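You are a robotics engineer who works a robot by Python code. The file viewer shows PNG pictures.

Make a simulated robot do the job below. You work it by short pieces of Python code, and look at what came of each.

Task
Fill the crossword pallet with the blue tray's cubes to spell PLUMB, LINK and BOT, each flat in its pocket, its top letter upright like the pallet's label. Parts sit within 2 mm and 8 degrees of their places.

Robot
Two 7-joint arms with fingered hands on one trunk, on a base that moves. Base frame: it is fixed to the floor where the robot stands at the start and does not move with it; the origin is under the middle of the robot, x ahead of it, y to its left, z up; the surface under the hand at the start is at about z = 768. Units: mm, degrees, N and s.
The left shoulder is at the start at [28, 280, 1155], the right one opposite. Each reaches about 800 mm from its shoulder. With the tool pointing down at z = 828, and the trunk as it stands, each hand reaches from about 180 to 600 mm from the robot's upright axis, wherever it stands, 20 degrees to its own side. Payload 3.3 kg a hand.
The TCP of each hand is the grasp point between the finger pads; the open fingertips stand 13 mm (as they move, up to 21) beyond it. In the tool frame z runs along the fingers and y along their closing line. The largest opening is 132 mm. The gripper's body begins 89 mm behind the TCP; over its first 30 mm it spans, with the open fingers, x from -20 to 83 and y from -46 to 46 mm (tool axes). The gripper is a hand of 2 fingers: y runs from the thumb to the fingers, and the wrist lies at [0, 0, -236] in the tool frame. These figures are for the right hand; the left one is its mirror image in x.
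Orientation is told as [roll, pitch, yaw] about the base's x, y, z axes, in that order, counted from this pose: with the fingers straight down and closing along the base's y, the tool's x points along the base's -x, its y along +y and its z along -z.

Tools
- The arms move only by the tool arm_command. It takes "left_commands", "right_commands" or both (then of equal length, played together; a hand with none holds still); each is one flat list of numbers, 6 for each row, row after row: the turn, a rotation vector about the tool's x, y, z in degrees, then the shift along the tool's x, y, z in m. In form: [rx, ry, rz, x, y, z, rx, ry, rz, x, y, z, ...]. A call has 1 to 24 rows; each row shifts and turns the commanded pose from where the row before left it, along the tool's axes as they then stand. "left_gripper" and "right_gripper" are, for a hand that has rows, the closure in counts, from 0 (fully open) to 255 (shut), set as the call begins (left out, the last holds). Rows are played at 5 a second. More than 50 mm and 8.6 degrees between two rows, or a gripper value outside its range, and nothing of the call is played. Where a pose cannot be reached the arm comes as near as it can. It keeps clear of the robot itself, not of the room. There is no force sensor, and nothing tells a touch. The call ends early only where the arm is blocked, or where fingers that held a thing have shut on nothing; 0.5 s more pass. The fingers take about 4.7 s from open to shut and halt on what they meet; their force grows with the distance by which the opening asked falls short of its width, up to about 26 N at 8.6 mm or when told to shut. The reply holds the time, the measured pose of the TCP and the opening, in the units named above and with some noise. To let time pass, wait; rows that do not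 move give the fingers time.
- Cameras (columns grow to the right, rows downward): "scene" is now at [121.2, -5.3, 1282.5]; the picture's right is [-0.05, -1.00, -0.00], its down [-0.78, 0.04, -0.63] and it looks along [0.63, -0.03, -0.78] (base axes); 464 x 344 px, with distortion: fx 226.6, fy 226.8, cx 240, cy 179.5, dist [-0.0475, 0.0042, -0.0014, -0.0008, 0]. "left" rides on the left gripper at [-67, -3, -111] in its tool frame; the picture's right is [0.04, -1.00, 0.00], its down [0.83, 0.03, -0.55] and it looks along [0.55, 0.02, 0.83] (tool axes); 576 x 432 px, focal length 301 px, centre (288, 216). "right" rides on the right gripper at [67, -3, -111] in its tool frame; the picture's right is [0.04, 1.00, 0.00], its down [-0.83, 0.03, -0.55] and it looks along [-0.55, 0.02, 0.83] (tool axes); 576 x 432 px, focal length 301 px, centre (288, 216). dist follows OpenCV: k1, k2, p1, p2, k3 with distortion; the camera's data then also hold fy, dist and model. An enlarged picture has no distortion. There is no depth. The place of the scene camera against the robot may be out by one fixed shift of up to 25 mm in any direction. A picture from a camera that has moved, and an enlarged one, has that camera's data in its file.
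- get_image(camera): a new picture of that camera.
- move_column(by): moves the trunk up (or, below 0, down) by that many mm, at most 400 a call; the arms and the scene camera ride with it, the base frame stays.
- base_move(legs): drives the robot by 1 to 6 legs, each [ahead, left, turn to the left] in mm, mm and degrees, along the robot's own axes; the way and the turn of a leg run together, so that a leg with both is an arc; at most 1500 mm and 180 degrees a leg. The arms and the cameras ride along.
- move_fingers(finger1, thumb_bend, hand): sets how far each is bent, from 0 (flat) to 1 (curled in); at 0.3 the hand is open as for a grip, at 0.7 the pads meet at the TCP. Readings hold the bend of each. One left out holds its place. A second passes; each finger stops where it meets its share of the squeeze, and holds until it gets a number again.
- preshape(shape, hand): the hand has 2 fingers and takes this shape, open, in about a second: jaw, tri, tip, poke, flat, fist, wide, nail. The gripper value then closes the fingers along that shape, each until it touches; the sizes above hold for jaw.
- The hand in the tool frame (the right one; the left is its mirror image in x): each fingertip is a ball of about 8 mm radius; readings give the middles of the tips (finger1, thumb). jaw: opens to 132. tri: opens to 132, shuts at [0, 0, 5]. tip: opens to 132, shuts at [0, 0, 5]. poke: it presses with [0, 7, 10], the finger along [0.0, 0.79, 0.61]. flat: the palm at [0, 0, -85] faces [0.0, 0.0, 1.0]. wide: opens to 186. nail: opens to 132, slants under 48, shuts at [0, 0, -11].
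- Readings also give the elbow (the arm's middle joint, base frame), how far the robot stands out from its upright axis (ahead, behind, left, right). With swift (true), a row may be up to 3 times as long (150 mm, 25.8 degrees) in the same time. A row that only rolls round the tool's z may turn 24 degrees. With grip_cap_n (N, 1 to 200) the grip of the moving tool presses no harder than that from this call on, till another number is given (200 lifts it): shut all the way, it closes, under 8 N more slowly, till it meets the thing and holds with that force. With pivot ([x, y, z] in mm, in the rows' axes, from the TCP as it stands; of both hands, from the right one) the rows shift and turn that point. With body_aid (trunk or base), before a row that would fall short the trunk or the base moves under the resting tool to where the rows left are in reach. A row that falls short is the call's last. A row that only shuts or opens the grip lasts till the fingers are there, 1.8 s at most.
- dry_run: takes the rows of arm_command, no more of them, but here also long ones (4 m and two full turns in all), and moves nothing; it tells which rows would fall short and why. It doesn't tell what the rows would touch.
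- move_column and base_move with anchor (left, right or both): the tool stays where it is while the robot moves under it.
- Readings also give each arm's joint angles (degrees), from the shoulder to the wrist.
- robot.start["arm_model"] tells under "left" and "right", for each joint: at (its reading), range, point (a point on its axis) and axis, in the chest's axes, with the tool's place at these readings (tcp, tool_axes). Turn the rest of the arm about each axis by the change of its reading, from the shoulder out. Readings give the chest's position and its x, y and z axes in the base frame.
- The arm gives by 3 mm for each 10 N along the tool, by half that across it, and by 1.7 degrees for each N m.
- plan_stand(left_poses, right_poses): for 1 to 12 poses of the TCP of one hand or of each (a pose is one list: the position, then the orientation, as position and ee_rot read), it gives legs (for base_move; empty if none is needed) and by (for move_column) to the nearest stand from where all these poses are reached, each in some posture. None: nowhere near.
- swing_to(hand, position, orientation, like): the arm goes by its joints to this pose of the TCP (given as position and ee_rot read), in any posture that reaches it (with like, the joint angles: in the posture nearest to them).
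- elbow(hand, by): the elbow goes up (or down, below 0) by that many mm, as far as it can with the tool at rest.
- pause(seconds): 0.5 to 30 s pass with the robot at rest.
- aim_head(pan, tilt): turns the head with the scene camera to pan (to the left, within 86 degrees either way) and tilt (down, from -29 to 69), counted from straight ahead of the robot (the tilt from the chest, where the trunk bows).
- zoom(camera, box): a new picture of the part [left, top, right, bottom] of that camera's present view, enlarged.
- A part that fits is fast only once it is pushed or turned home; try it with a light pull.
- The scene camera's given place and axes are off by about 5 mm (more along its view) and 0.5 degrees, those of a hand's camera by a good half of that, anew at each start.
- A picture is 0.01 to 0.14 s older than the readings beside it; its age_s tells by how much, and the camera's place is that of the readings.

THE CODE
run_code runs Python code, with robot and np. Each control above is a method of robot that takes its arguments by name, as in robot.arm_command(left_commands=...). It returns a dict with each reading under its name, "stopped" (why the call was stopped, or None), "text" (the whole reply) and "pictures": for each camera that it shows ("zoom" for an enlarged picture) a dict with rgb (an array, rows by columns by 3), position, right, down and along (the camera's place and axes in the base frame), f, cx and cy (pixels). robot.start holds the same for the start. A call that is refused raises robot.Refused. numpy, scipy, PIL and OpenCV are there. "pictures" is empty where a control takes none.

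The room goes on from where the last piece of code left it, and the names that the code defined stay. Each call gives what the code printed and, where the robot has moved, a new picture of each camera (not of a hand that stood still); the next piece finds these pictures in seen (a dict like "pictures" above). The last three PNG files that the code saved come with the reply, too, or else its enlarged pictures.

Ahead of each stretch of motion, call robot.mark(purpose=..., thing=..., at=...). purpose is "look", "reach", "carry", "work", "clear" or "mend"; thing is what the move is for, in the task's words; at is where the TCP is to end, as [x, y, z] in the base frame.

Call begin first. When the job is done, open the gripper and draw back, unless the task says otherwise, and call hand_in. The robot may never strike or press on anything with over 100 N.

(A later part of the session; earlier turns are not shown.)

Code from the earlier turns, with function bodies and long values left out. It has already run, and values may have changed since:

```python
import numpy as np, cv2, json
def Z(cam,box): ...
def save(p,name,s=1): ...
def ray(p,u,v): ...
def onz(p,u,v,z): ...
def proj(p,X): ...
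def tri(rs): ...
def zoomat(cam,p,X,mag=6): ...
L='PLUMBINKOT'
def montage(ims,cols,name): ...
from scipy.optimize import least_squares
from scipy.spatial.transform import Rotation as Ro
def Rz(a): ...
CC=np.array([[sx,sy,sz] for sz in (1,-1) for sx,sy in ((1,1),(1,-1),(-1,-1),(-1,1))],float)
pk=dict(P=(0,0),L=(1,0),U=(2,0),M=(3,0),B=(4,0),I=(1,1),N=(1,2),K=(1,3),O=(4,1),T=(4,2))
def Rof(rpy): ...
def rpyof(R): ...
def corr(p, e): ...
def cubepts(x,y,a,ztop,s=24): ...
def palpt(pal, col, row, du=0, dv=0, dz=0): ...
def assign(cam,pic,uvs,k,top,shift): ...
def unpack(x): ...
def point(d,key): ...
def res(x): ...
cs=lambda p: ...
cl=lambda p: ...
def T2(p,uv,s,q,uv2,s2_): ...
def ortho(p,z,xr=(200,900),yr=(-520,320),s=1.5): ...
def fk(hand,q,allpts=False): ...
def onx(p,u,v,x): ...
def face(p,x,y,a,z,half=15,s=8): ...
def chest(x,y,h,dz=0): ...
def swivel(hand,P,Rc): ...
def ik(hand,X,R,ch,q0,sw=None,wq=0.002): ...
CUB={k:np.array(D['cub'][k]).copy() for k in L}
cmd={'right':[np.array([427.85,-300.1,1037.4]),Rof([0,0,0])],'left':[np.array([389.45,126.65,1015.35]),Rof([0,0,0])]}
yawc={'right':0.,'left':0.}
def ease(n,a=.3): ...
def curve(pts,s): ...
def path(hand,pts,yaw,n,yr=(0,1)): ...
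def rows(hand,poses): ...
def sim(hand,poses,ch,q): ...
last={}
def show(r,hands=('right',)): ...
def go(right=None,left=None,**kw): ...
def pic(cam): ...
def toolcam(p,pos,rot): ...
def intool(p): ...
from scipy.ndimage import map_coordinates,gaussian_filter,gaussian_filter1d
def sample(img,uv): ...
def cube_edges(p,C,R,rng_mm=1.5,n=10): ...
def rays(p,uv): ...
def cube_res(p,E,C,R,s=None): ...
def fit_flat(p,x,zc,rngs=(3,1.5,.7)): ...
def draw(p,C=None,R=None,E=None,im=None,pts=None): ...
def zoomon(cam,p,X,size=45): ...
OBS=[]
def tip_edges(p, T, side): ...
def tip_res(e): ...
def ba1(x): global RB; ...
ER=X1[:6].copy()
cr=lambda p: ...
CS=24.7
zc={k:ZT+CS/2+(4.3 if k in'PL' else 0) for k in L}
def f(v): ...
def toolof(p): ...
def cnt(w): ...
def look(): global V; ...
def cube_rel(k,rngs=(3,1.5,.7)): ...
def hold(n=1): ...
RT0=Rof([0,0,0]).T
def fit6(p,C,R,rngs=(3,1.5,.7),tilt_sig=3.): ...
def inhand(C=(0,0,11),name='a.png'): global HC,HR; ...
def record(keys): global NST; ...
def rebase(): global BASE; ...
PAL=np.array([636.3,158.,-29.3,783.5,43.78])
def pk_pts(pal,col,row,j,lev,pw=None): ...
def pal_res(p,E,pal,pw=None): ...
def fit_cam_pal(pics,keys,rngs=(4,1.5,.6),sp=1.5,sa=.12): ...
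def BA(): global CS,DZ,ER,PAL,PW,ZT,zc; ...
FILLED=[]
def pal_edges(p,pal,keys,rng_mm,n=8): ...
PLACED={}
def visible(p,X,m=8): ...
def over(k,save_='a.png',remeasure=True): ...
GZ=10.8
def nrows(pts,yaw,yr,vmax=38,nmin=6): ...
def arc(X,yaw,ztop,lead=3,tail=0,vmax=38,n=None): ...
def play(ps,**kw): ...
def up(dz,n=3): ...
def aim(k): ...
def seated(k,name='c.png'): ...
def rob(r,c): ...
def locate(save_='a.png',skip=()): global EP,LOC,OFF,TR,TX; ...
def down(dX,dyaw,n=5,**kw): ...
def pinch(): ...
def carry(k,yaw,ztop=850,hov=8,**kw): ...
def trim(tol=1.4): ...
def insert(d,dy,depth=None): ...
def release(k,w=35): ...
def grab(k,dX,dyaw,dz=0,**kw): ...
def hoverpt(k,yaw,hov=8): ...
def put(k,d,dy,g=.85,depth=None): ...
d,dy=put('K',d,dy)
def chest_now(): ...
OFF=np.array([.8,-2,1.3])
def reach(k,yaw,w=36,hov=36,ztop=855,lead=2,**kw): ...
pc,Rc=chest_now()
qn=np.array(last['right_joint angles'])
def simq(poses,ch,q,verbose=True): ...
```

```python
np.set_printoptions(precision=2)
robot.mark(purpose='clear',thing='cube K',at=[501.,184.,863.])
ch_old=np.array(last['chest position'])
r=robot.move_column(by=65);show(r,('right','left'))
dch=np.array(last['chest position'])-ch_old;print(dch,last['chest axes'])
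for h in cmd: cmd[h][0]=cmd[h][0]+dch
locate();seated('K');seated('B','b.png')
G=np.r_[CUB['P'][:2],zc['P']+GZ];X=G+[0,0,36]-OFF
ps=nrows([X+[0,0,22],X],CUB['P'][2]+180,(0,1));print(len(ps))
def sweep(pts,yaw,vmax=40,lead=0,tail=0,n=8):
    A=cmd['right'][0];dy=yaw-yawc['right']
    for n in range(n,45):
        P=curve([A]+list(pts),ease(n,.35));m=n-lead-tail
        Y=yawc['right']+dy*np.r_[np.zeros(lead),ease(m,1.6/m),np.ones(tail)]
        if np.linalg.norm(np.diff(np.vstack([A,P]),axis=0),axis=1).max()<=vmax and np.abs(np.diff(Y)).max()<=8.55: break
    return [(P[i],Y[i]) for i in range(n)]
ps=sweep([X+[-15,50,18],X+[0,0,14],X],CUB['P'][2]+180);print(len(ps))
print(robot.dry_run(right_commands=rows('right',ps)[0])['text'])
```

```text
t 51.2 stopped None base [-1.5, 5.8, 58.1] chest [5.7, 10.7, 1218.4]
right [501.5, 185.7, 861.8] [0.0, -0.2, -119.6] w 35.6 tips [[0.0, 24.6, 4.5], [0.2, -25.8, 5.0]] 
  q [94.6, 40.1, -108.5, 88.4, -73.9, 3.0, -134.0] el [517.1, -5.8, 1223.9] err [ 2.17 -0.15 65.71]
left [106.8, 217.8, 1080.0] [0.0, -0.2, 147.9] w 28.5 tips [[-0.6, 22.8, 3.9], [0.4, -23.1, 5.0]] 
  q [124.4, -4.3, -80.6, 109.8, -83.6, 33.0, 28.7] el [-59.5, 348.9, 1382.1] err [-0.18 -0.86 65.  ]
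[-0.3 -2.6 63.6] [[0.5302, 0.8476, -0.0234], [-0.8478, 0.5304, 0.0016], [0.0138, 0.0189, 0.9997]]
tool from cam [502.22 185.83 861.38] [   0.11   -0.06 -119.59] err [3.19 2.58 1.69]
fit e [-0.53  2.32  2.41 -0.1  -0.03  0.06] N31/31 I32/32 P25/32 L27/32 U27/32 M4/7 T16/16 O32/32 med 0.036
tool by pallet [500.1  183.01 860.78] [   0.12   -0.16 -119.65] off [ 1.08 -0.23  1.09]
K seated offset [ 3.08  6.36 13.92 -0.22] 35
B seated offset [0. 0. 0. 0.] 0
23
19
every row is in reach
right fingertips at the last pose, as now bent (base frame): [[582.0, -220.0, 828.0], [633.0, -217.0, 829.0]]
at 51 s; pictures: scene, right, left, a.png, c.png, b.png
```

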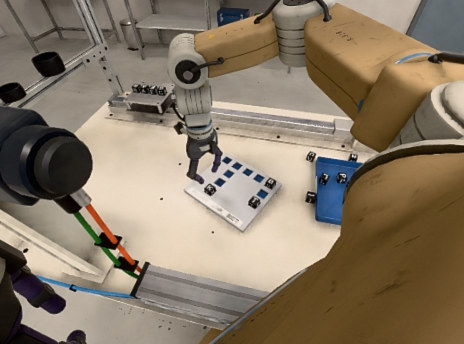

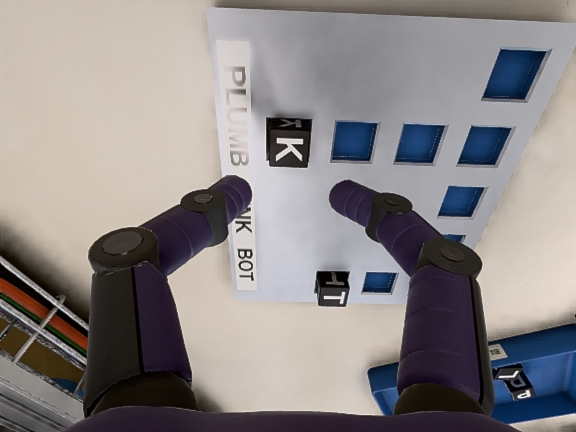

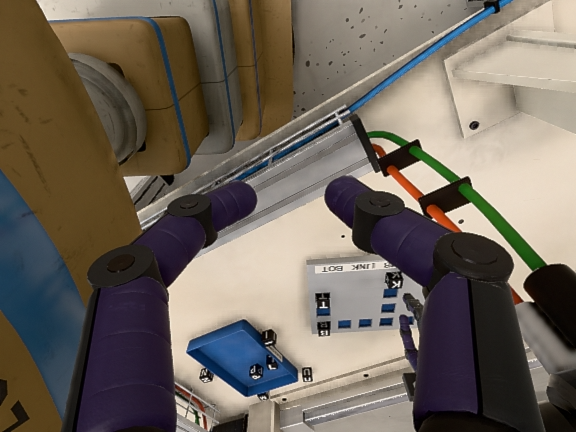

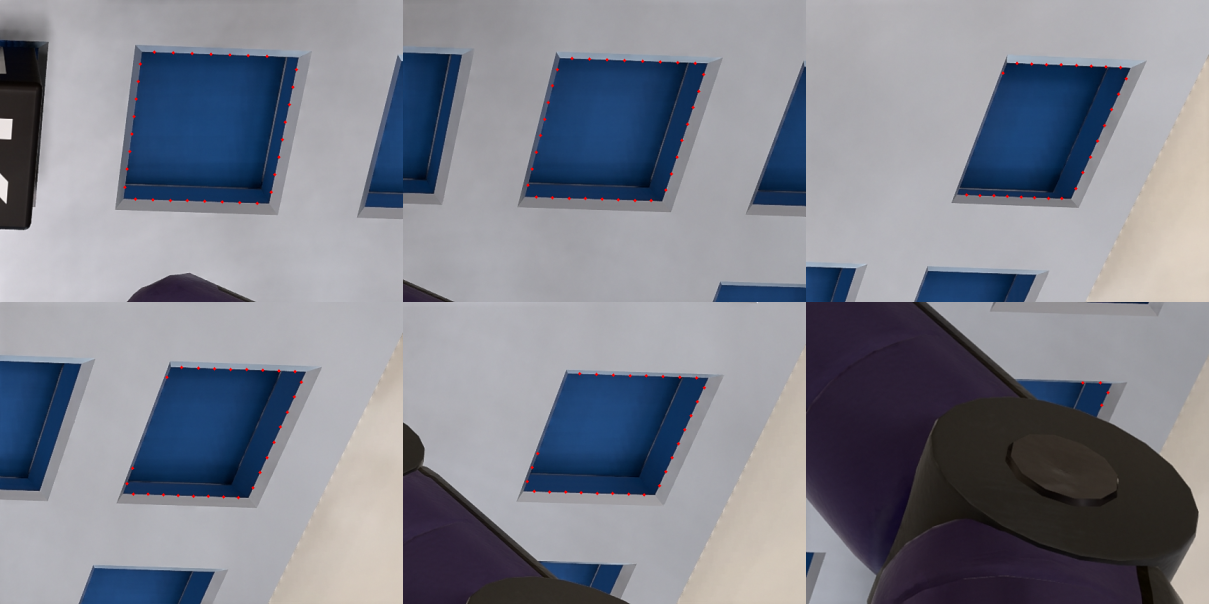

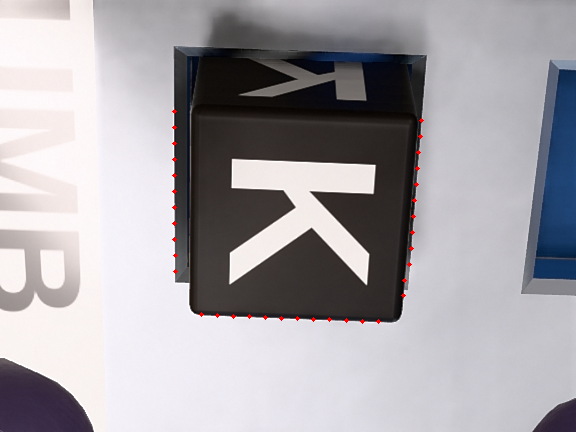

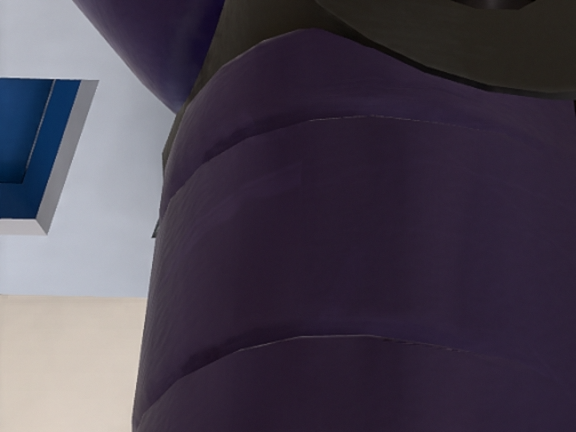

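```python
GLY={}
def learn(k,p,C,a_):
    s=20;im=face(p,C[0],C[1],a_,C[2]+CS/2,10.5,s).astype(np.float32)[...,1];im=gaussian_filter(im,1)
    th=(np.percentile(im,20)+np.percentile(im,97))/2
    cn,_=cv2.findContours((im>th).astype(np.uint8),cv2.RETR_LIST,cv2.CHAIN_APPROX_NONE)
    gy,gx=np.gradient(gaussian_filter(im,3));P=[];N=[]
    for c_ in cn:
        if len(c_)<80: continue
        for u,v in c_[::25,0]:
            g=np.array([gx[v,u],gy[v,u]]);g/=np.linalg.norm(g);q=np.array([u,v])-.5*g
            P.append([10.5-q[1]/s,10.5-q[0]/s,CS/2]);N.append([-g[1],-g[0],0])
    GLY[k]=(np.array(P),np.array(N))
def gl_edges(p,k,C,R,rg):
    P,N=GLY[k];X=P@R.T+C;Nw=N@R.T;img=gaussian_filter(p['rgb'].min(2).astype(float),.7);s=np.linspace(-rg-.4,rg+.4,81);out=[];Hh,W=img.shape
    w=max(1,int(.35/(s[1]-s[0])))
    for i in range(len(P)):
        uv=proj(p,X[i]+s[:,None]*Nw[i])
        if uv.min()<2 or uv[:,0].max()>W-3 or uv[:,1].max()>Hh-3: continue
        v=sample(img,uv);g=gaussian_filter1d(v,2,order=1,mode='nearest');m=np.argmax(g)
        if w<=m<81-w and v[m+w]-v[m-w]>50 and v[m+w]>110: out.append((i,*uv[m]))
    return np.array(out).reshape(-1,3)
def gl_res(p,k,E,C,R):
    P,N=GLY[k];i=E[:,0].astype(int);X=P[i]@R.T+C;T=np.cross(N[i],[0,0,1])@R.T
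    nn=np.cross(rays(p,E[:,1:]),T);nn/=np.linalg.norm(nn,axis=1)[:,None]
    return np.sum(nn*(p['position']-X),1)
def fitz(p,k):
    x,E,info=fit_flat(p,CUB[k],zc[k],(5,2.5,1.2,.7))
    s=least_squares(lambda v:np.r_[rob(cube_res(p,E,v[:3],Rz(v[3])),.15),.05*(v[2]-zc[k])],np.r_[x[:2],zc[k],x[2]]).x
    return s,E,info
for o_ in OBS:
    k=o_['k']
    if (k,o_['stop']) in[('T',1),('B',1),('K',3),('P',1),('L',1),('O',1),('U',0),('M',0),('I',0),('N',0)]:
        s,E,info=fitz(cr(o_['pic']),k);learn(k,cr(o_['pic']),s[:3],s[3])
print({k:len(v[0]) for k,v in GLY.items()})
def seated(k,name=None,keep=True):
    z=zoomon('right',cr(V),palpt(PAL,*pk[k])+[0,0,10],45)
    if z is None: return
    p=corr(z,ER+EP);v0=np.r_[palpt(PAL,*pk[k])+[0,0,CS/2-8.2],PAL[2]];v=v0.copy()
    for rg in(2,1,.4):
        E=gl_edges(p,k,v[:3],Rz(v[3]),rg)
        if len(E)<20: print(k,'hidden');return
        s=least_squares(lambda v:np.r_[rob(gl_res(p,k,E,v[:3],Rz(v[3])),.2),(v-v0)*[.01,.01,.5,.01]],v);v=s.x
    print(k,'seated offset',v-v0,len(E),'/',len(GLY[k][0]),np.std(s.fun).round(3))
    if keep and np.abs(v-v0)[:3].max()<1.5: PLACED[k]=(v[:3],v[3])
    if name: save(draw(p,E=E),name)
def locate(save_='a.png',skip=()):
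    global TX,TR,OFF,EP,LOC
    look();q=cr(V)
    ks=sorted([j for j in L if visible(q,palpt(PAL,*pk[j]),-5) and j not in skip and (j not in FILLED or j in PLACED)],key=lambda j:np.linalg.norm(palpt(PAL,*pk[j])-q['position']))
    def zz(j):
        X=palpt(PAL,*pk[j])+[0,0,10*(j in FILLED)];dz=(X-q['position'])@q['along']
        return zoomat('right',q,X,float(np.clip(432/(50*q['f']/dz*np.linalg.norm(X-q['position'])/dz),1,7)))
    pics=[zz(j) for j in ks];ax=lambda p:np.stack([p['right'],p['down'],p['along']],1)
    e0=np.r_[ax(V).T@WOFF,0,0,0];e=e0.copy()
    def edges(p,j,rg):
        return pal_edges(p,PAL,[j],rg) if j not in FILLED else gl_edges(p,j,PLACED[j][0],Rz(PLACED[j][1]),min(rg,2.5))
    def rs(p,j,E):
        return pal_res(p,E,PAL) if j not in FILLED else .6*gl_res(p,j,E,PLACED[j][0],Rz(PLACED[j][1]))
    for rg,c_ in((4,1),(2.5,.4),(1.5,.2),(.6,.15)):
        Es=[edges(corr(p,ER+e),j,rg) for p,j in zip(pics,ks)]
        f=lambda e:np.concatenate([rob(rs(corr(p,ER+e),j,E),c_) for p,j,E in zip(pics,ks,Es) if len(E)]+[max(c_,.2)*(e-e0)[:3]/1.5,max(c_,.2)*e[3:]/.12])
        s=least_squares(f,e);e=s.x
    n0=[len(E) for E in Es]
    Es=[E[np.abs(rs(corr(p,ER+e),j,E))<.25] if len(E) else E for p,j,E in zip(pics,ks,Es)]
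    print('fit e',e,' '.join(f'{j}{len(E)}/{n}' for j,E,n in zip(ks,Es,n0)),'med',np.median(np.abs(s.fun[:-6])).round(3));EP=e;LOC=(pics,ks,Es)
    q=corr(V,ER+e);t=corr(intool(V),ER)
    TR=ax(q)@ax(t).T;TX=q['position']-TR@t['position'];OFF=TX-cmd['right'][0]
    print('tool by pallet',TX,rpyof(TR),'off',OFF)
    if save_: montage([cv2.resize(draw(p,E=E),None,fx=.7,fy=.7,interpolation=cv2.INTER_AREA) for p,E in zip(pics,Es)][:6],3,save_)
    for j in FILLED:
        if j not in PLACED: seated(j)
WOFF=np.array([-1.4,-2,0])
PLACED.clear();locate(None)
def aim(k):
    look();z=zoomon('right',cr(V),np.r_[CUB[k][:2],zc[k]],50);p=cr(z)
    s,E,info=fitz(p,k);learn(k,p,s[:3],s[3])
    X,R=toolof(z);dyaw=(s[3]-rpyof(R)[2]+45)%90-45
    dX=s[:3]+[0,0,GZ]-X
    print(k,'cube',s,info,'move',dX,'turn',round(dyaw,2));save(draw(p,E=E),'a.png')
    return dX,dyaw
robot.mark(purpose='reach',thing='cube P',at=[float(v) for v in G])
r=go(ps);dX,dyaw=aim('P')
```

```text
{'U': 61, 'M': 82, 'I': 34, 'N': 74, 'T': 52, 'O': 59, 'B': 77, 'P': 62, 'L': 49, 'K': 60}
tool from cam [502.22 185.83 861.38] [   0.11   -0.06 -119.59] err [3.19 2.58 1.69]
fit e [-0.42  2.39  2.32 -0.1  -0.06  0.03] N31/31 I32/32 P25/32 L27/32 U27/32 M4/7 O32/32 med 0.035
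tool by pallet [500.14 182.99 860.88] [   0.09   -0.16 -119.65] off [ 1.12 -0.25  1.19]
T seated offset [-0.26 -0.92 -0.08 -0.11] 52 / 52 0.026
B hidden
K seated offset [ 0.74  0.21 -0.06 -0.35] 60 / 60 0.021
t 55.3 stopped None base [-1.5, 5.8, 58.1] chest [3.7, 7.9, 1218.4]
right [608.2, -215.3, 832.8] [-0.1, 0.0, 93.5] w 35.6 tips [[0.0, 24.6, 4.5], [0.2, -25.8, 5.0]] 
  q [86.7, 108.1, -107.3, 96.4, -68.4, -1.3, -47.5] el [456.7, -331.1, 1218.9] err [0.68 4.32 2.99]
["right joints allow a turn about the tool's z of: [220.0, -130.0]"]
tool from cam [ 606.23 -215.46  833.83] [-0.07  0.14 93.26] err [-1.28  4.16  4.02]
P cube [ 609.23 -220.15  784.79  -86.37] (np.float64(24.88), 0.028, 60, 60) move [  2.99  -4.69 -38.24] turn 0.37
at 55 s; pictures: scene, right, a.png
```

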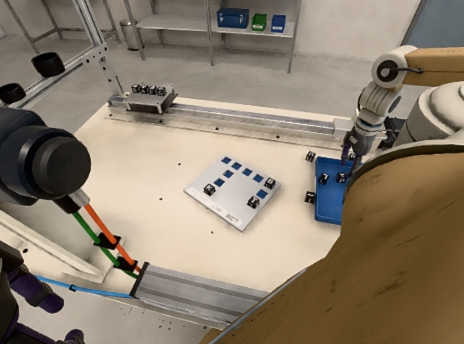

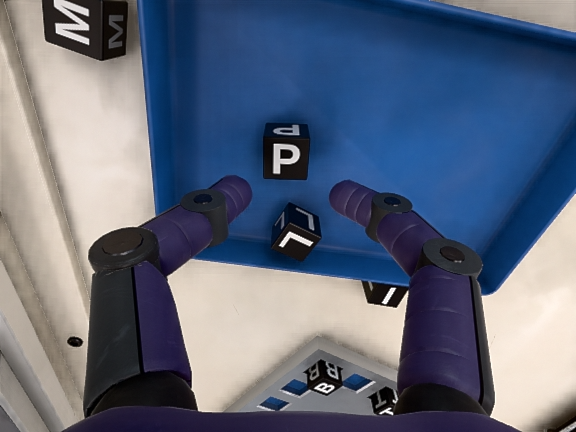

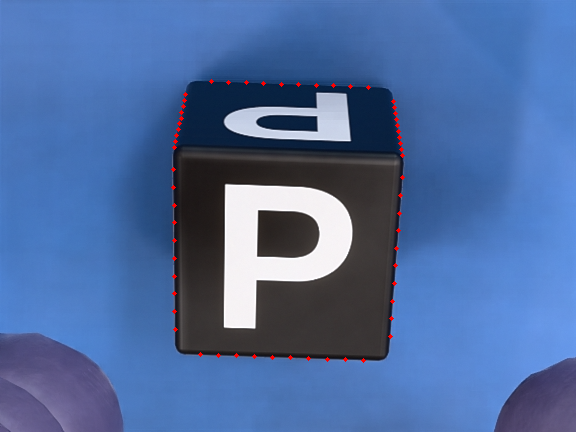

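```python
OFFM=np.array([1.3,2.3,1.9])
def grab(k,dX,dyaw,dz=0,**kw):
    X,R=toolof(V);err=(X+np.array(last['right_position']))/2-cmd['right'][0]-OFFM
    m=dX+err*[.4,.4,.7]+[0,0,dz]
    down(m,dyaw*.7,6,**kw);inhand(name='c.png')
grab('P',dX,dyaw)
```

```text
t 56.7 stopped None base [-1.5, 5.8, 58.1] chest [3.9, 7.9, 1218.4]
right [609.5, -221.9, 795.7] [-0.1, 0.1, 93.6] w 35.6 tips [[0.0, 24.6, 4.5], [0.2, -25.8, 5.0]] 
  q [84.7, 104.5, -116.4, 92.0, -57.3, 0.2, -48.3] el [466.5, -319.2, 1214.4] err [-0.37  1.64  3.01]
["right joints allow a turn about the tool's z of: [230.0, -120.0]"]
in hand [-0.97 -0.45 12.08] rot [-0.03 -0.14 -0.28] (0.022, 82, 82, 6)
at 57 s; pictures: scene, right, c.png
```

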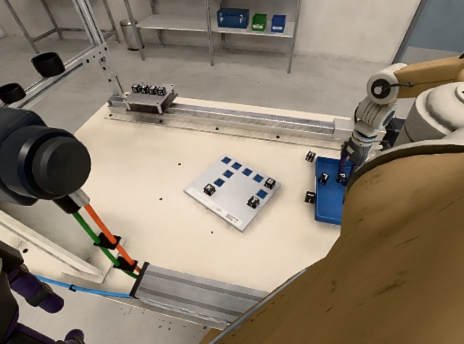

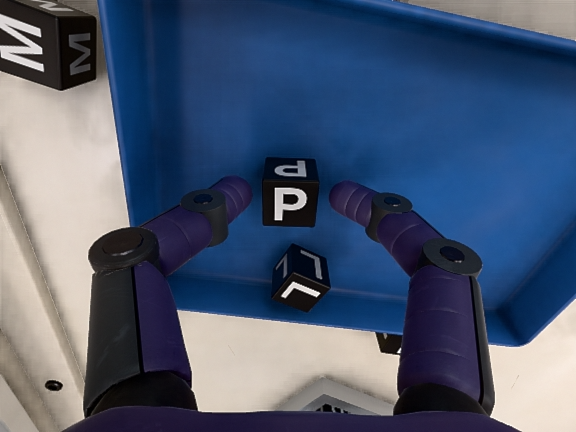

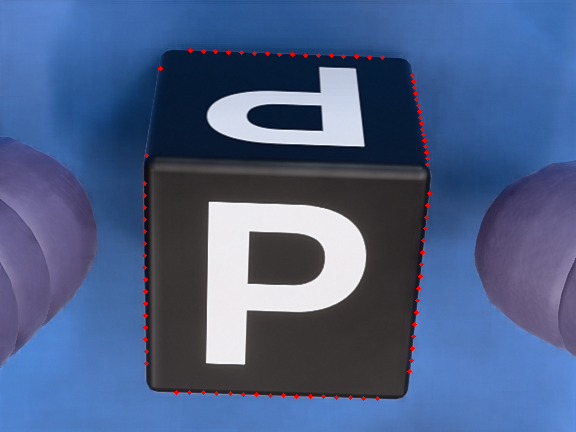

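```python
TRAY=np.array([[688.,-144.5],[677.5,-304.],[438.8,-287.],[449.8,-128.]])
def boxd(P,C,a_,h):
    d=np.abs((P-C)@Rz(a_))-h;return np.linalg.norm(np.maximum(d,0),axis=1)+np.minimum(d.max(1),0)
def world(P,skip):
    ds={}
    for j in L:
        if j in skip: continue
        ds[j]=boxd(P,palpt(PAL,*pk[j])+[0,0,4.2],PAL[2],12.4) if j in FILLED else boxd(P,np.r_[CUB[j][:2],zc[j]],CUB[j][2],12.4)
    for i in range(4):
        A,B=TRAY[i],TRAY[(i+1)%4];m=(A+B)/2;n_=TRAY.mean(0)-m;m=m+1.7*n_/np.linalg.norm(n_)
        ds['tray%d'%i]=boxd(P,np.r_[m,782],np.degrees(np.arctan2(*(B-A)[::-1])),np.array([np.linalg.norm(B-A)/2,1.7,14.5]))
    ds['block']=boxd(P,np.array([822,-330,818]),-4,np.array([60,45,52]))
    return ds
def handballs(w):
    out=[]
    for s_,dip,pip in((1,(12+(42-w)*.15,-17),(49,-48)),(-1,(6.5+(42-w)*.15,-20),(51,-48))):
        T=np.array([0,s_*(w/2+8.2),4.5]);Dp=np.array([0,T[1]+s_*dip[0],dip[1]]);Pp=np.array([0,s_*pip[0],pip[1]])
        out+=[T+(Dp-T)*t for t in np.linspace(0,1,6)]+[Dp+[x,0,0] for x in(-6,6)]+[Dp+(Pp-Dp)*t for t in(.3,.6,1)]
    return np.array(out)
CG=np.array([[x,y,z] for x in(-12.4,-6,0,6,12.4) for y in(-12.4,-6,0,6,12.4) for z in(23.5,12)])
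def clearance(ps,w,held='',skip=''):
    ps=[(cmd['right'][0],yawc['right'])]+list(ps) if len(ps)>1 else list(ps)*2;best={}
    for p0,p1 in zip(ps[:-1],ps[1:]):
        for t in(.25,.5,.75,1):
            X=p0[0]*(1-t)+p1[0]*t;R=Rof([0,0,p0[1]*(1-t)+p1[1]*t])
            for n_,v in world(handballs(w)@R.T+X,held+skip).items(): best['f-'+n_]=min(best.get('f-'+n_,99),v.min()-8.3)
            if held:
                for n_,v in world(CG@R.T+X,held).items(): best['c-'+n_]=min(best.get('c-'+n_,99),v.min())
    return {n_:round(float(v),1) for n_,v in sorted(best.items(),key=lambda x:x[1])[:4]}
def carry(k,yaw,ztop=852,hov=8,lead=3,dry=False,**kw):
    ps=arc(hoverpt(k,yaw,hov),yaw,ztop,lead=lead,**kw);cl_=clearance(ps,23,k);print(len(ps),'rows',cl_)
    t=robot.dry_run(right_commands=rows('right',ps[-24:])[0])['text']
    assert 'every row is in reach' in t,t
    if dry: return ps
    assert min(cl_.values())>1.5
    robot.mark(purpose='carry',thing='cube '+k,at=[float(v) for v in palpt(PAL,*pk[k])+[0,0,15]])
    return play(ps)
OFF=np.array([.3,-.5,1.7])
carry('P',150.8,n=16,dry=True)
pinch();inhand(name=None)
r=carry('P',150.8,n=16)
d,dy=over('P')
```

```text
16 rows {'c-L': 30.0, 'c-tray3': 32.0, 'f-tray0': 34.5, 'f-L': 38.9}
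t 58.0 stopped None base [-1.5, 5.8, 58.1] chest [3.8, 8.0, 1218.4]
right [609.6, -221.7, 795.9] [-0.2, 0.0, 93.6] w 22.6 tips [[0.0, 19.2, 4.7], [0.1, -17.7, 3.8]] 
  q [84.7, 104.6, -116.3, 92.1, -57.3, 0.1, -48.3] el [465.2, -323.6, 1212.6] err [-0.27  1.84  3.21]
["right joints allow a turn about the tool's z of: [230.0, -120.0]"]
in hand [-0.88  0.63 11.85] rot [ 0.64  0.44 -0.13] (0.029, 66, 66, 6)
16 rows {'c-L': 29.9, 'c-tray3': 32.0, 'f-tray0': 34.5, 'f-L': 38.9}
t 62.3 stopped None base [-1.5, 5.8, 58.1] chest [4.0, 10.0, 1219.3]
right [641.0, 159.2, 817.3] [-0.1, 0.0, 150.5] w 21.8 tips [[0.4, 18.7, 4.5], [0.1, -17.7, 3.8]] 
  q [88.3, 35.9, -119.4, 45.9, -64.8, 19.2, -77.6] el [512.3, 10.3, 1195.1] err [5.   0.53 3.08]
["right joints allow a turn about the tool's z of: [290.0, -110.0]"]
tool from cam [639.83 158.47 818.8 ] [ -0.07  -0.09 150.46] err [ 3.83 -0.2   4.58]
fit e [1.33 0.77 2.01 0.17 0.13 0.  ] P10/10 L22/22 U32/32 I17/17 M31/32 N32/32 K60/60 O16/20 T52/52 med 0.045
tool by pallet [637.83 157.65 817.34] [  0.03   0.09 150.53] off [ 1.83 -1.02  3.12]
in hand [-0.63  0.54 11.58] rot [ 0.37 -0.18 -0.04] (0.029, 67, 70, 6)
cube bottom - pocket mouth [ 1.82 -0.5   9.69] yaw err -0.15 tilt [-0.08 -0.34]
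at 62 s; pictures: scene, right, a.png, b.png
```

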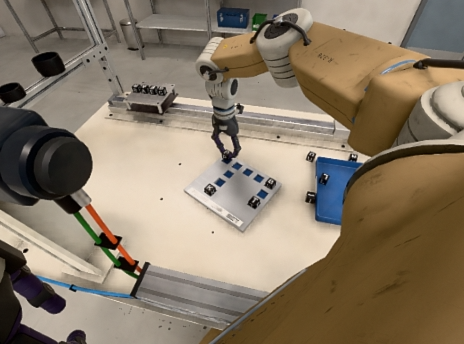

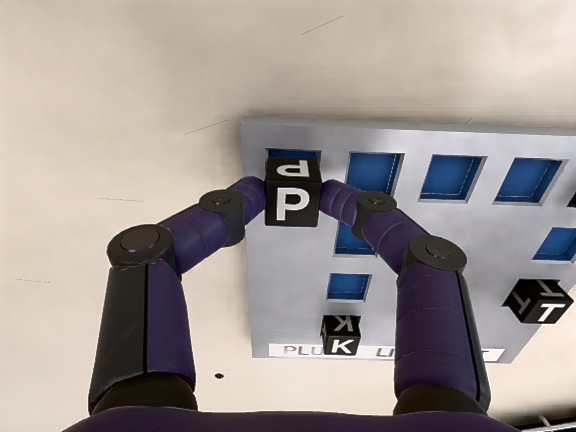

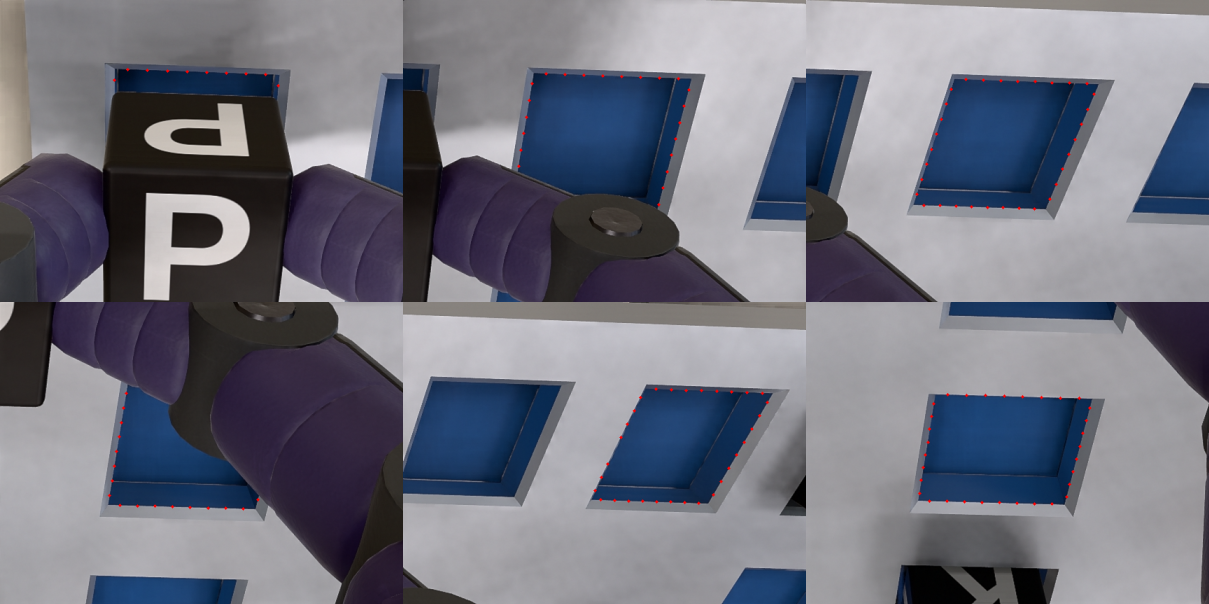

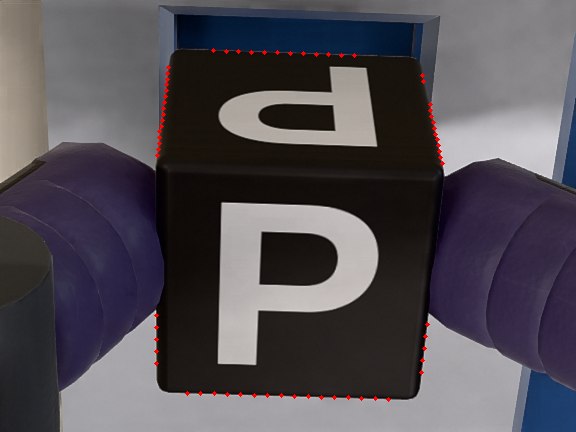

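```python
d,dy=put('P',d,dy)
for w in(32,34,36):
    print(w,'L',clearance([(np.r_[CUB['L'][:2],zc['L']+GZ],CUB['L'][2]-90)],w,skip='L'),clearance([(np.r_[CUB['L'][:2],zc['L']+GZ],CUB['L'][2]+90)],w,skip='L'))
for k,yaw in(('I',CUB['I'][2]+180),('U',CUB['U'][2]-90),('M',CUB['M'][2]),('N',CUB['N'][2]+180)):
    print(k,clearance([(np.r_[CUB[k][:2],zc[k]+GZ],yaw)],36,skip=k))
```

```text
t 64.1 stopped None base [-1.4, 5.8, 58.1] chest [3.6, 9.6, 1219.4]
right [639.8, 158.3, 803.9] [-0.1, 0.1, 150.4] w 21.9 tips [[0.4, 18.7, 4.5], [0.1, -17.7, 3.8]] 
  q [86.0, 34.7, -119.7, 43.6, -63.0, 19.6, -77.6] el [506.1, 11.8, 1183.3] err [ 5.35 -0.79  7.17]
["right joints allow a turn about the tool's z of: [290.0, -110.0]"]
tool from cam [638.65 158.3  802.65] [ -0.     0.13 150.4 ] err [ 4.2  -0.79  5.92]
fit e [ 1.58  1.44  0.71  0.16  0.06 -0.05] P3/3 L19/19 U32/32 I19/21 M28/28 N32/32 K60/60 T41/41 med 0.045
tool by pallet [636.74 157.37 802.66] [  0.01   0.28 150.48] off [ 2.28 -1.72  5.93]
cube bottom - pocket mouth [ 0.8  -0.8  -4.99] yaw err -0.21 tilt [-0.27 -0.27]
32 L {'f-tray3': 3.1, 'f-P': 22.8, 'f-I': 31.7, 'f-tray0': 48.7} {'f-tray3': 4.2, 'f-P': 20.3, 'f-I': 37.0, 'f-tray0': 42.9}
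34 L {'f-tray3': 2.8, 'f-P': 22.7, 'f-I': 31.1, 'f-tray0': 48.1} {'f-tray3': 3.9, 'f-P': 20.3, 'f-I': 36.2, 'f-tray0': 42.3}
36 L {'f-tray3': 2.5, 'f-P': 22.5, 'f-I': 30.5, 'f-tray0': 47.5} {'f-tray3': 3.5, 'f-P': 20.3, 'f-I': 35.5, 'f-tray0': 41.7}
I {'f-tray3': 6.1, 'f-tray2': 24.2, 'f-L': 35.7, 'f-P': 83.9}
U {'f-tray3': 18.6, 'f-tray0': 21.5, 'f-L': 54.2, 'f-P': 91.0}
M {'f-tray1': 12.6, 'f-tray0': 12.6, 'f-block': 50.4, 'f-tray3': 80.6}
N {'f-tray1': 22.2, 'f-tray2': 76.2, 'f-tray0': 81.6, 'f-O': 87.1}
at 64 s; pictures: scene, right, c.png
```

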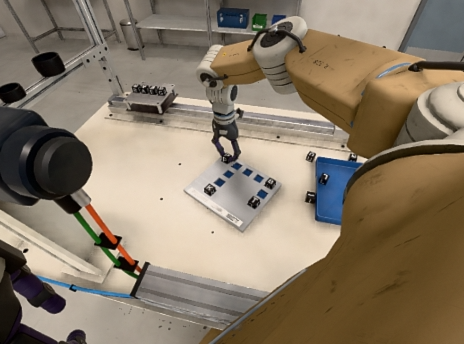

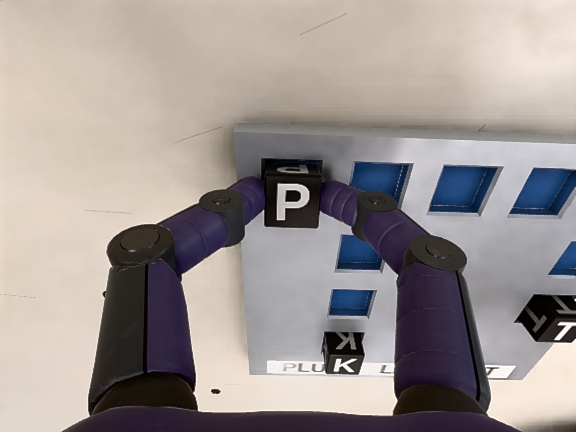

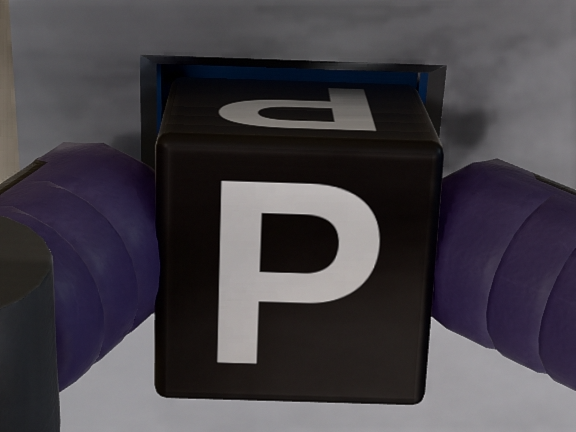

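```python
def fitheld(k,C0,pitch0=0,name='a.png',inpocket=True):
    z=corr(intool(Z('right',[233,147,349,234])),ER)
    R0_=RT0@Rz(LETTER[k]);v=np.r_[C0,0,pitch0,0];Rv=lambda v:Ro.from_rotvec(v[3:],degrees=True).as_matrix()@R0_
    for rg in(2.5,1.2,.6,.4):
        Eg=gl_edges(z,k,v[:3],Rv(v),rg);E=cube_edges(z,v[:3],Rv(v),min(rg,1),16)
        if inpocket: E=E[(E[:,0]<4)&(E[:,1]<4)&(E[:,3]>300)]
        s=least_squares(lambda v:np.r_[rob(gl_res(z,k,Eg,v[:3],Rv(v)),rg/5),rob(cube_res(z,E,v[:3],Rv(v)),rg/5),.05*v[3]],v);v=s.x
    print('held',v,len(Eg),len(E),np.std(s.fun).round(3));save(draw(z,v[:3],Rv(v),E,draw(z,E=Eg)),name,2)
    return v[:3],Ro.from_rotvec(v[3:],degrees=True).as_matrix()@RT0
LETTER={'P':180}
for p0 in(-14,):
    C_,R_=fitheld('P',[-2,.5,11],p0)
def corners(k,C_,R_):
    Vw=(CC*CS/2)@(TR@R_).T+TX+TR@C_
    print('corners in pocket frame (up,left,z)\n',(Vw-palpt(PAL,*pk[k]))@Rz(PAL[2]),'\ntips',(TX+TR@[0,0,4.3]-palpt(PAL,*pk[k]))@Rz(PAL[2]))
corners('P',C_,R_)
z=zoomat('scene',cs(seen['scene']),palpt(PAL,*pk['P'])+[0,0,10],9);save(z,'b.png',2)
pl_=pic('left');z=zoomat('left',cl(pl_),palpt(PAL,*pk['P'])+[0,0,10],9);save(z,'c.png',1.5)
```

```text
held [ -1.63   0.63  10.57  -0.13 -12.62  -0.4 ] 63 25 0.027
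corners in pocket frame (up,left,z)
 [[ -9.36 -12.87  23.18]
 [ -9.42  11.91  23.14]
 [ 14.78  11.97  17.84]
 [ 14.85 -12.81  17.88]
 [-14.65 -12.92  -1.03]
 [-14.72  11.86  -1.07]
 [  9.49  11.92  -6.37]
 [  9.56 -12.86  -6.33]] 
tips [ 1.67  0.15 14.68]
at 64 s; pictures: a.png, b.png, c.png
```

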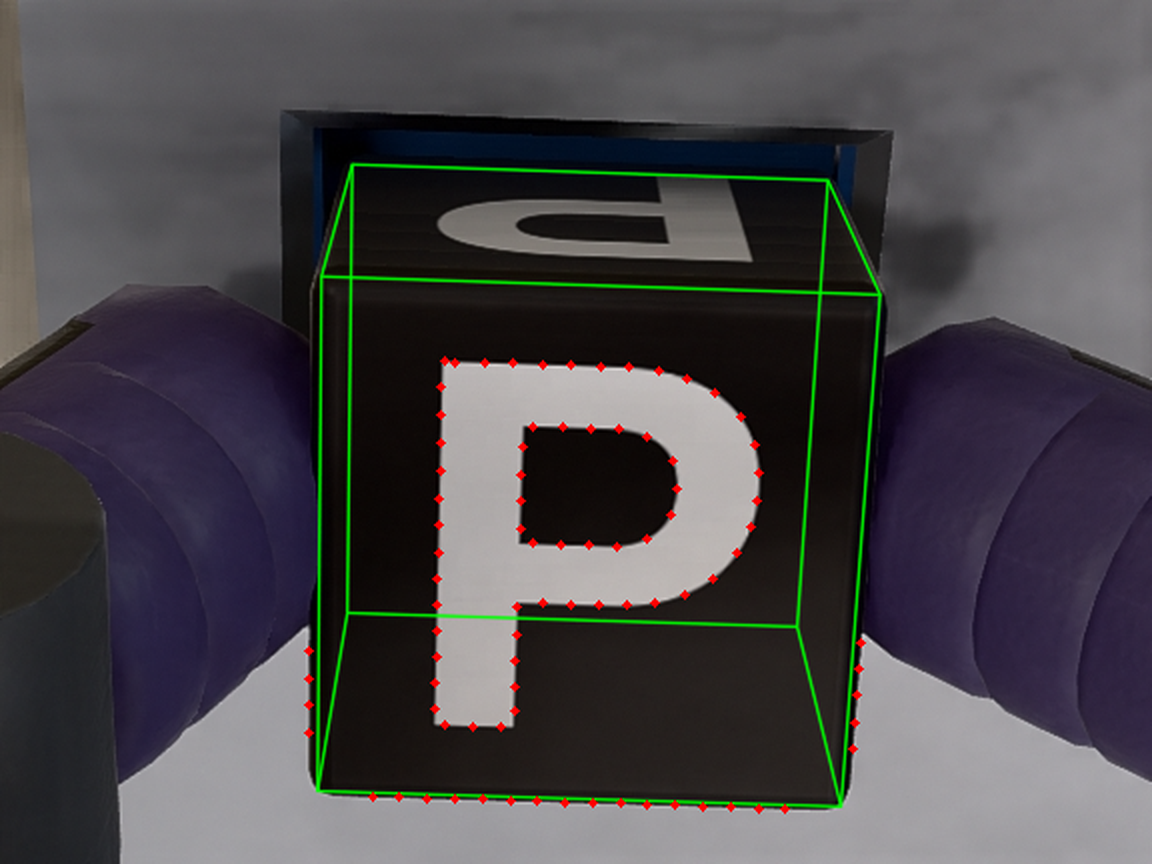

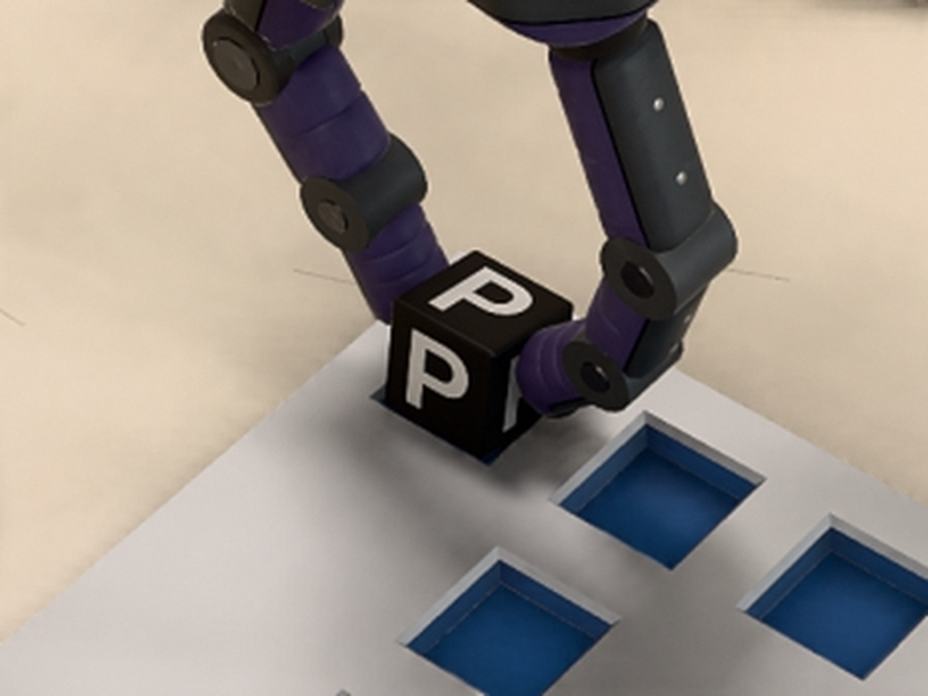

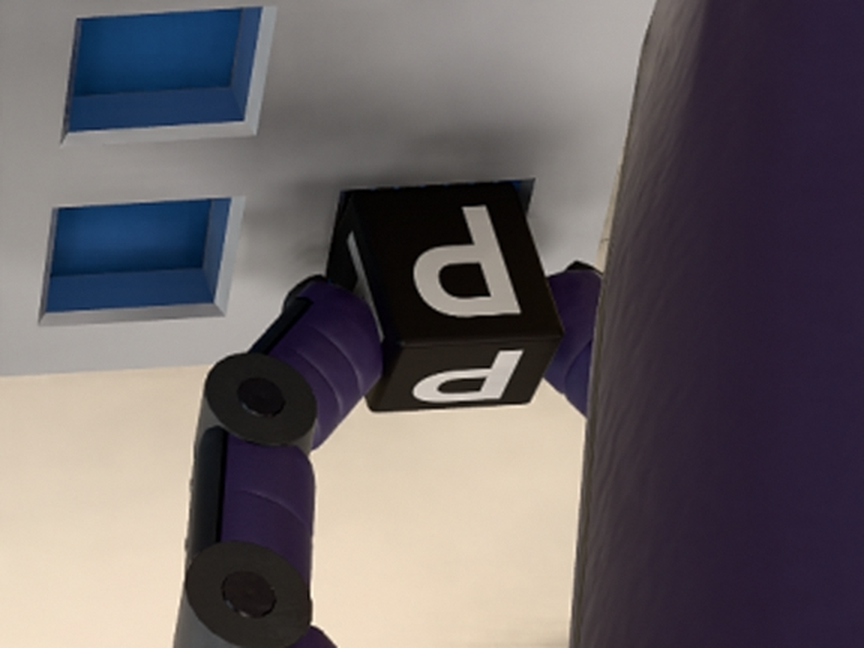

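```python
UP=Rz(PAL[2])[:,0];LF=Rz(PAL[2])[:,1]
robot.mark(purpose='mend',thing='cube P',at=[float(v) for v in palpt(PAL,*pk['P'])+[0,0,15]])
A=cmd['right'][0].copy();y=yawc['right']
r=go([(A+[0,0,2.5],y),(A+[0,0,4]+UP*1.2+LF*.3,y),(A+[0,0,4]+UP*2.6+LF*.4,y)])
locate(None);C_,R_=fitheld('P',C_,-12);corners('P',C_,R_)
```

```text
t 65.2 stopped None base [-1.5, 5.8, 58.1] chest [3.9, 10.0, 1219.3]
right [640.1, 158.2, 804.1] [-0.1, 0.0, 150.5] w 21.8 tips [[0.4, 18.7, 4.5], [0.1, -17.7, 3.8]] 
  q [86.4, 35.2, -119.6, 44.2, -63.2, 19.5, -77.7] el [504.6, 9.4, 1184.8] err [3.18 0.03 3.37]
["right joints allow a turn about the tool's z of: [290.0, -110.0]"]
tool from cam [636.93 158.07 804.88] [ -0.01  -0.16 150.52] err [ 0.01 -0.1   4.15]
fit e [ 0.67  0.06 -0.1   0.24  0.08 -0.03] P0/0 L19/19 U32/32 I18/20 M29/29 N32/32 K60/60 O13/14 T44/44 med 0.043
tool by pallet [636.97 157.1  804.71] [  0.03   0.08 150.58] off [ 0.06 -1.07  3.98]
held [-1.03  0.52 11.45  0.36 -3.95 -0.15] 63 26 0.028
corners in pocket frame (up,left,z)
 [[-10.56 -12.96  22.7 ]
 [-10.55  11.82  22.85]
 [ 14.17  11.83  21.18]
 [ 14.17 -12.95  21.03]
 [-12.23 -12.81  -2.02]
 [-12.22  11.97  -1.88]
 [ 12.5   11.97  -3.55]
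 [ 12.5  -12.81  -3.69]] 
tips [ 1.99  0.03 16.73]
at 65 s; pictures: scene, a.png
```

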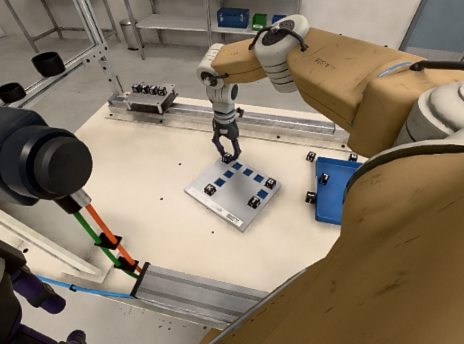

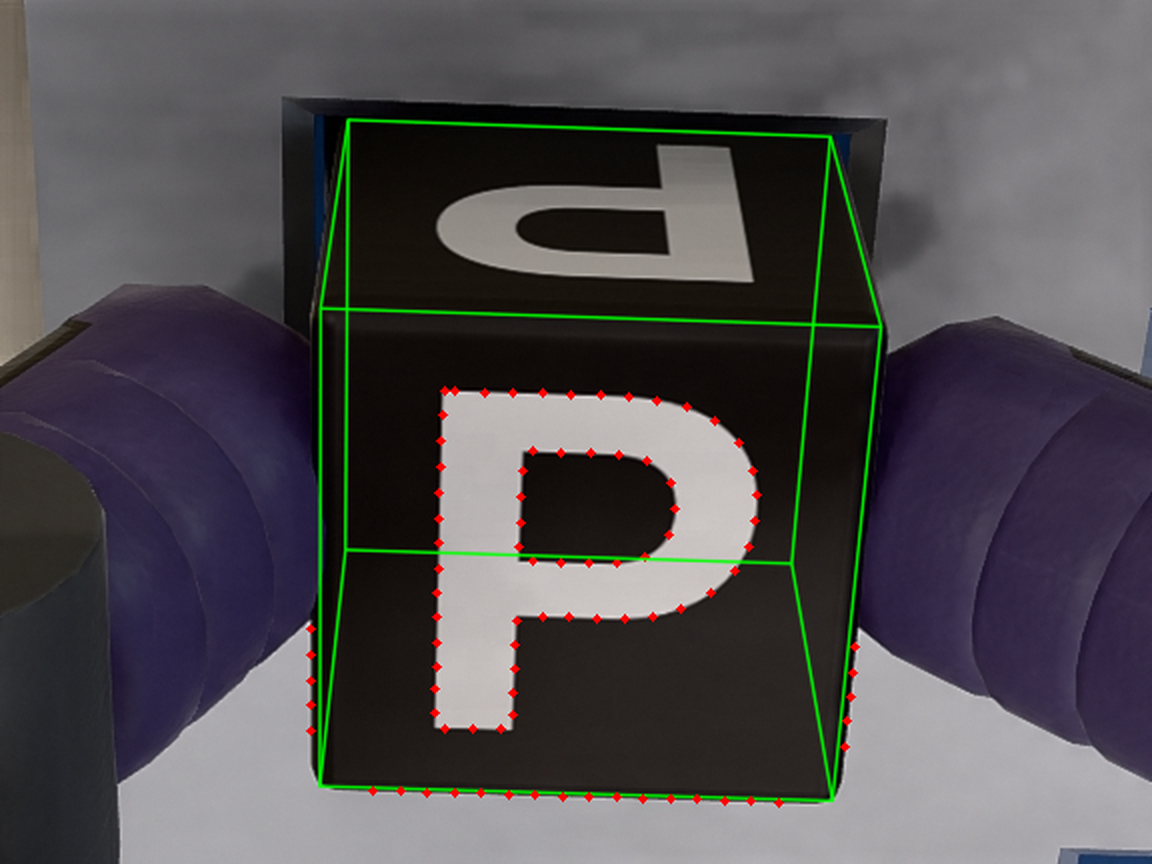

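```python
A=cmd['right'][0].copy()
r=go([(A+[0,0,-2]-UP*.2,y),(A+[0,0,-4]-UP*.6,y),(A+[0,0,-5.4]-UP*1.,y)])
locate(None);C_,R_=fitheld('P',C_,-2);corners('P',C_,R_)
```

```text
t 65.9 stopped None base [-1.5, 5.8, 58.1] chest [3.9, 10.1, 1219.3]
right [638.2, 159.8, 800.2] [-0.1, 0.0, 150.5] w 21.8 tips [[0.4, 18.7, 4.5], [0.1, -17.7, 3.8]] 
  q [85.7, 34.8, -119.6, 43.8, -62.7, 19.5, -77.6] el [499.6, 10.4, 1179.9] err [2.16 1.14 4.87]
["right joints allow a turn about the tool's z of: [290.0, -110.0]"]
tool from cam [638.09 160.27 800.06] [  0.01  -0.05 150.48] err [2.05 1.61 4.73]
fit e [ 3.35  0.92  0.6   0.19  0.08 -0.05] P0/0 L19/19 U32/32 I19/21 M26/26 N32/32 K60/60 T37/37 med 0.041
tool by pallet [635.84 157.45 799.84] [  0.05   0.13 150.57] off [-0.21 -1.21  4.51]
held [-0.97  0.54 11.37  0.15 -3.49 -0.11] 63 26 0.027
corners in pocket frame (up,left,z)
 [[-11.77 -13.17  17.87]
 [-11.75  11.61  17.91]
 [ 12.99  11.59  16.46]
 [ 12.97 -13.2   16.42]
 [-13.22 -13.13  -6.87]
 [-13.2   11.65  -6.83]
 [ 11.54  11.63  -8.28]
 [ 11.52 -13.15  -8.32]] 
tips [ 0.84 -0.22 11.86]
at 66 s; pictures: scene, right, a.png
```

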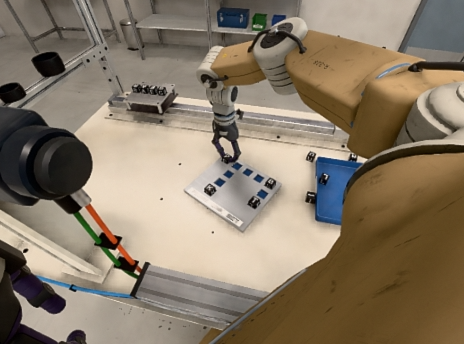

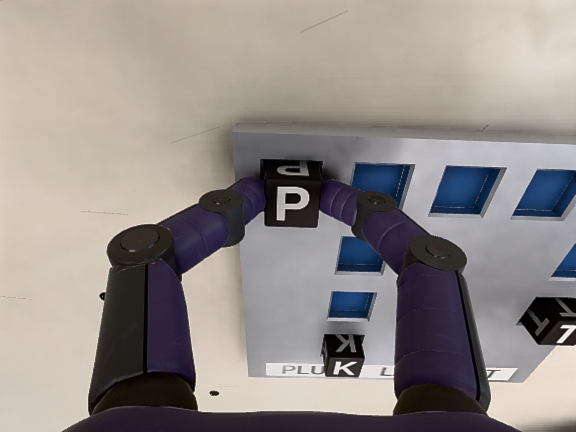

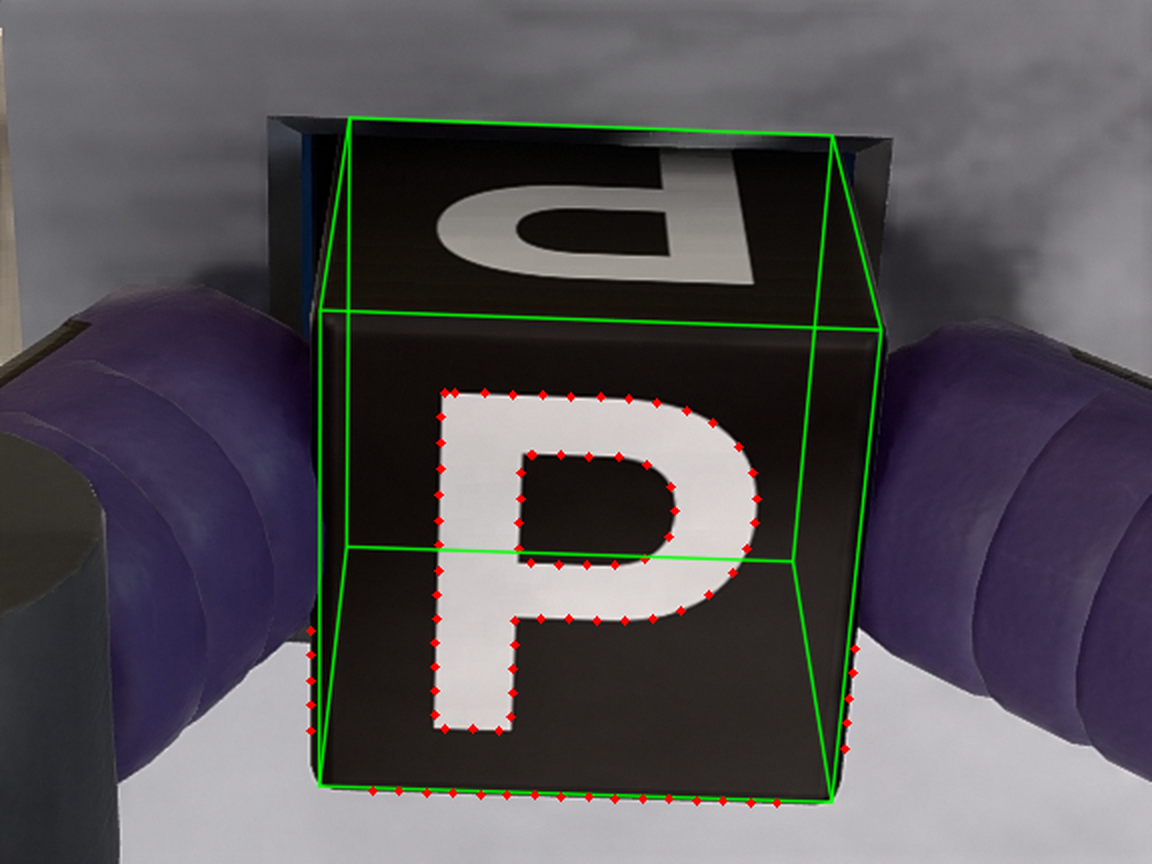

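```python
release('P')
locate(None);C_,R_=fitheld('P',C_,0);corners('P',C_,R_)
```

```text
t 66.9 stopped None base [-1.5, 5.8, 58.1] chest [3.9, 10.1, 1219.3]
right [638.2, 159.9, 800.3] [-0.1, 0.0, 150.5] w 35.0 tips [[0.2, 24.3, 5.0], [0.0, -26.4, 5.7]] 
  q [85.7, 34.8, -119.6, 43.8, -62.7, 19.4, -77.6] el [499.6, 10.4, 1179.9] err [2.16 1.24 4.97]
["right joints allow a turn about the tool's z of: [290.0, -110.0]"]
tool from cam [638.1  160.48 800.16] [ -0.    -0.05 150.5 ] err [2.06 1.81 4.83]
fit e [ 3.4   0.93  0.53  0.19  0.09 -0.06] L16/16 U32/32 I22/25 M26/26 N32/32 K60/60 T37/37 med 0.042
tool by pallet [635.86 157.59 800.  ] [  0.03   0.14 150.59] off [-0.19 -1.07  4.67]
P seated offset [ 0.03 -0.38 -0.16 -0.12] 63 / 63 0.02
held [-0.6   0.24 12.29 -0.05 -0.12 -0.03] 63 27 0.025
corners in pocket frame (up,left,z)
 [[-12.22 -12.68  16.43]
 [-12.17  12.1   16.39]
 [ 12.61  12.05  16.4 ]
 [ 12.56 -12.73  16.44]
 [-12.21 -12.72  -8.35]
 [-12.16  12.06  -8.39]
 [ 12.62  12.01  -8.38]
 [ 12.57 -12.77  -8.34]] 
tips [ 0.78 -0.09 12.02]
at 67 s; pictures: scene, right, b.png, a.png
```

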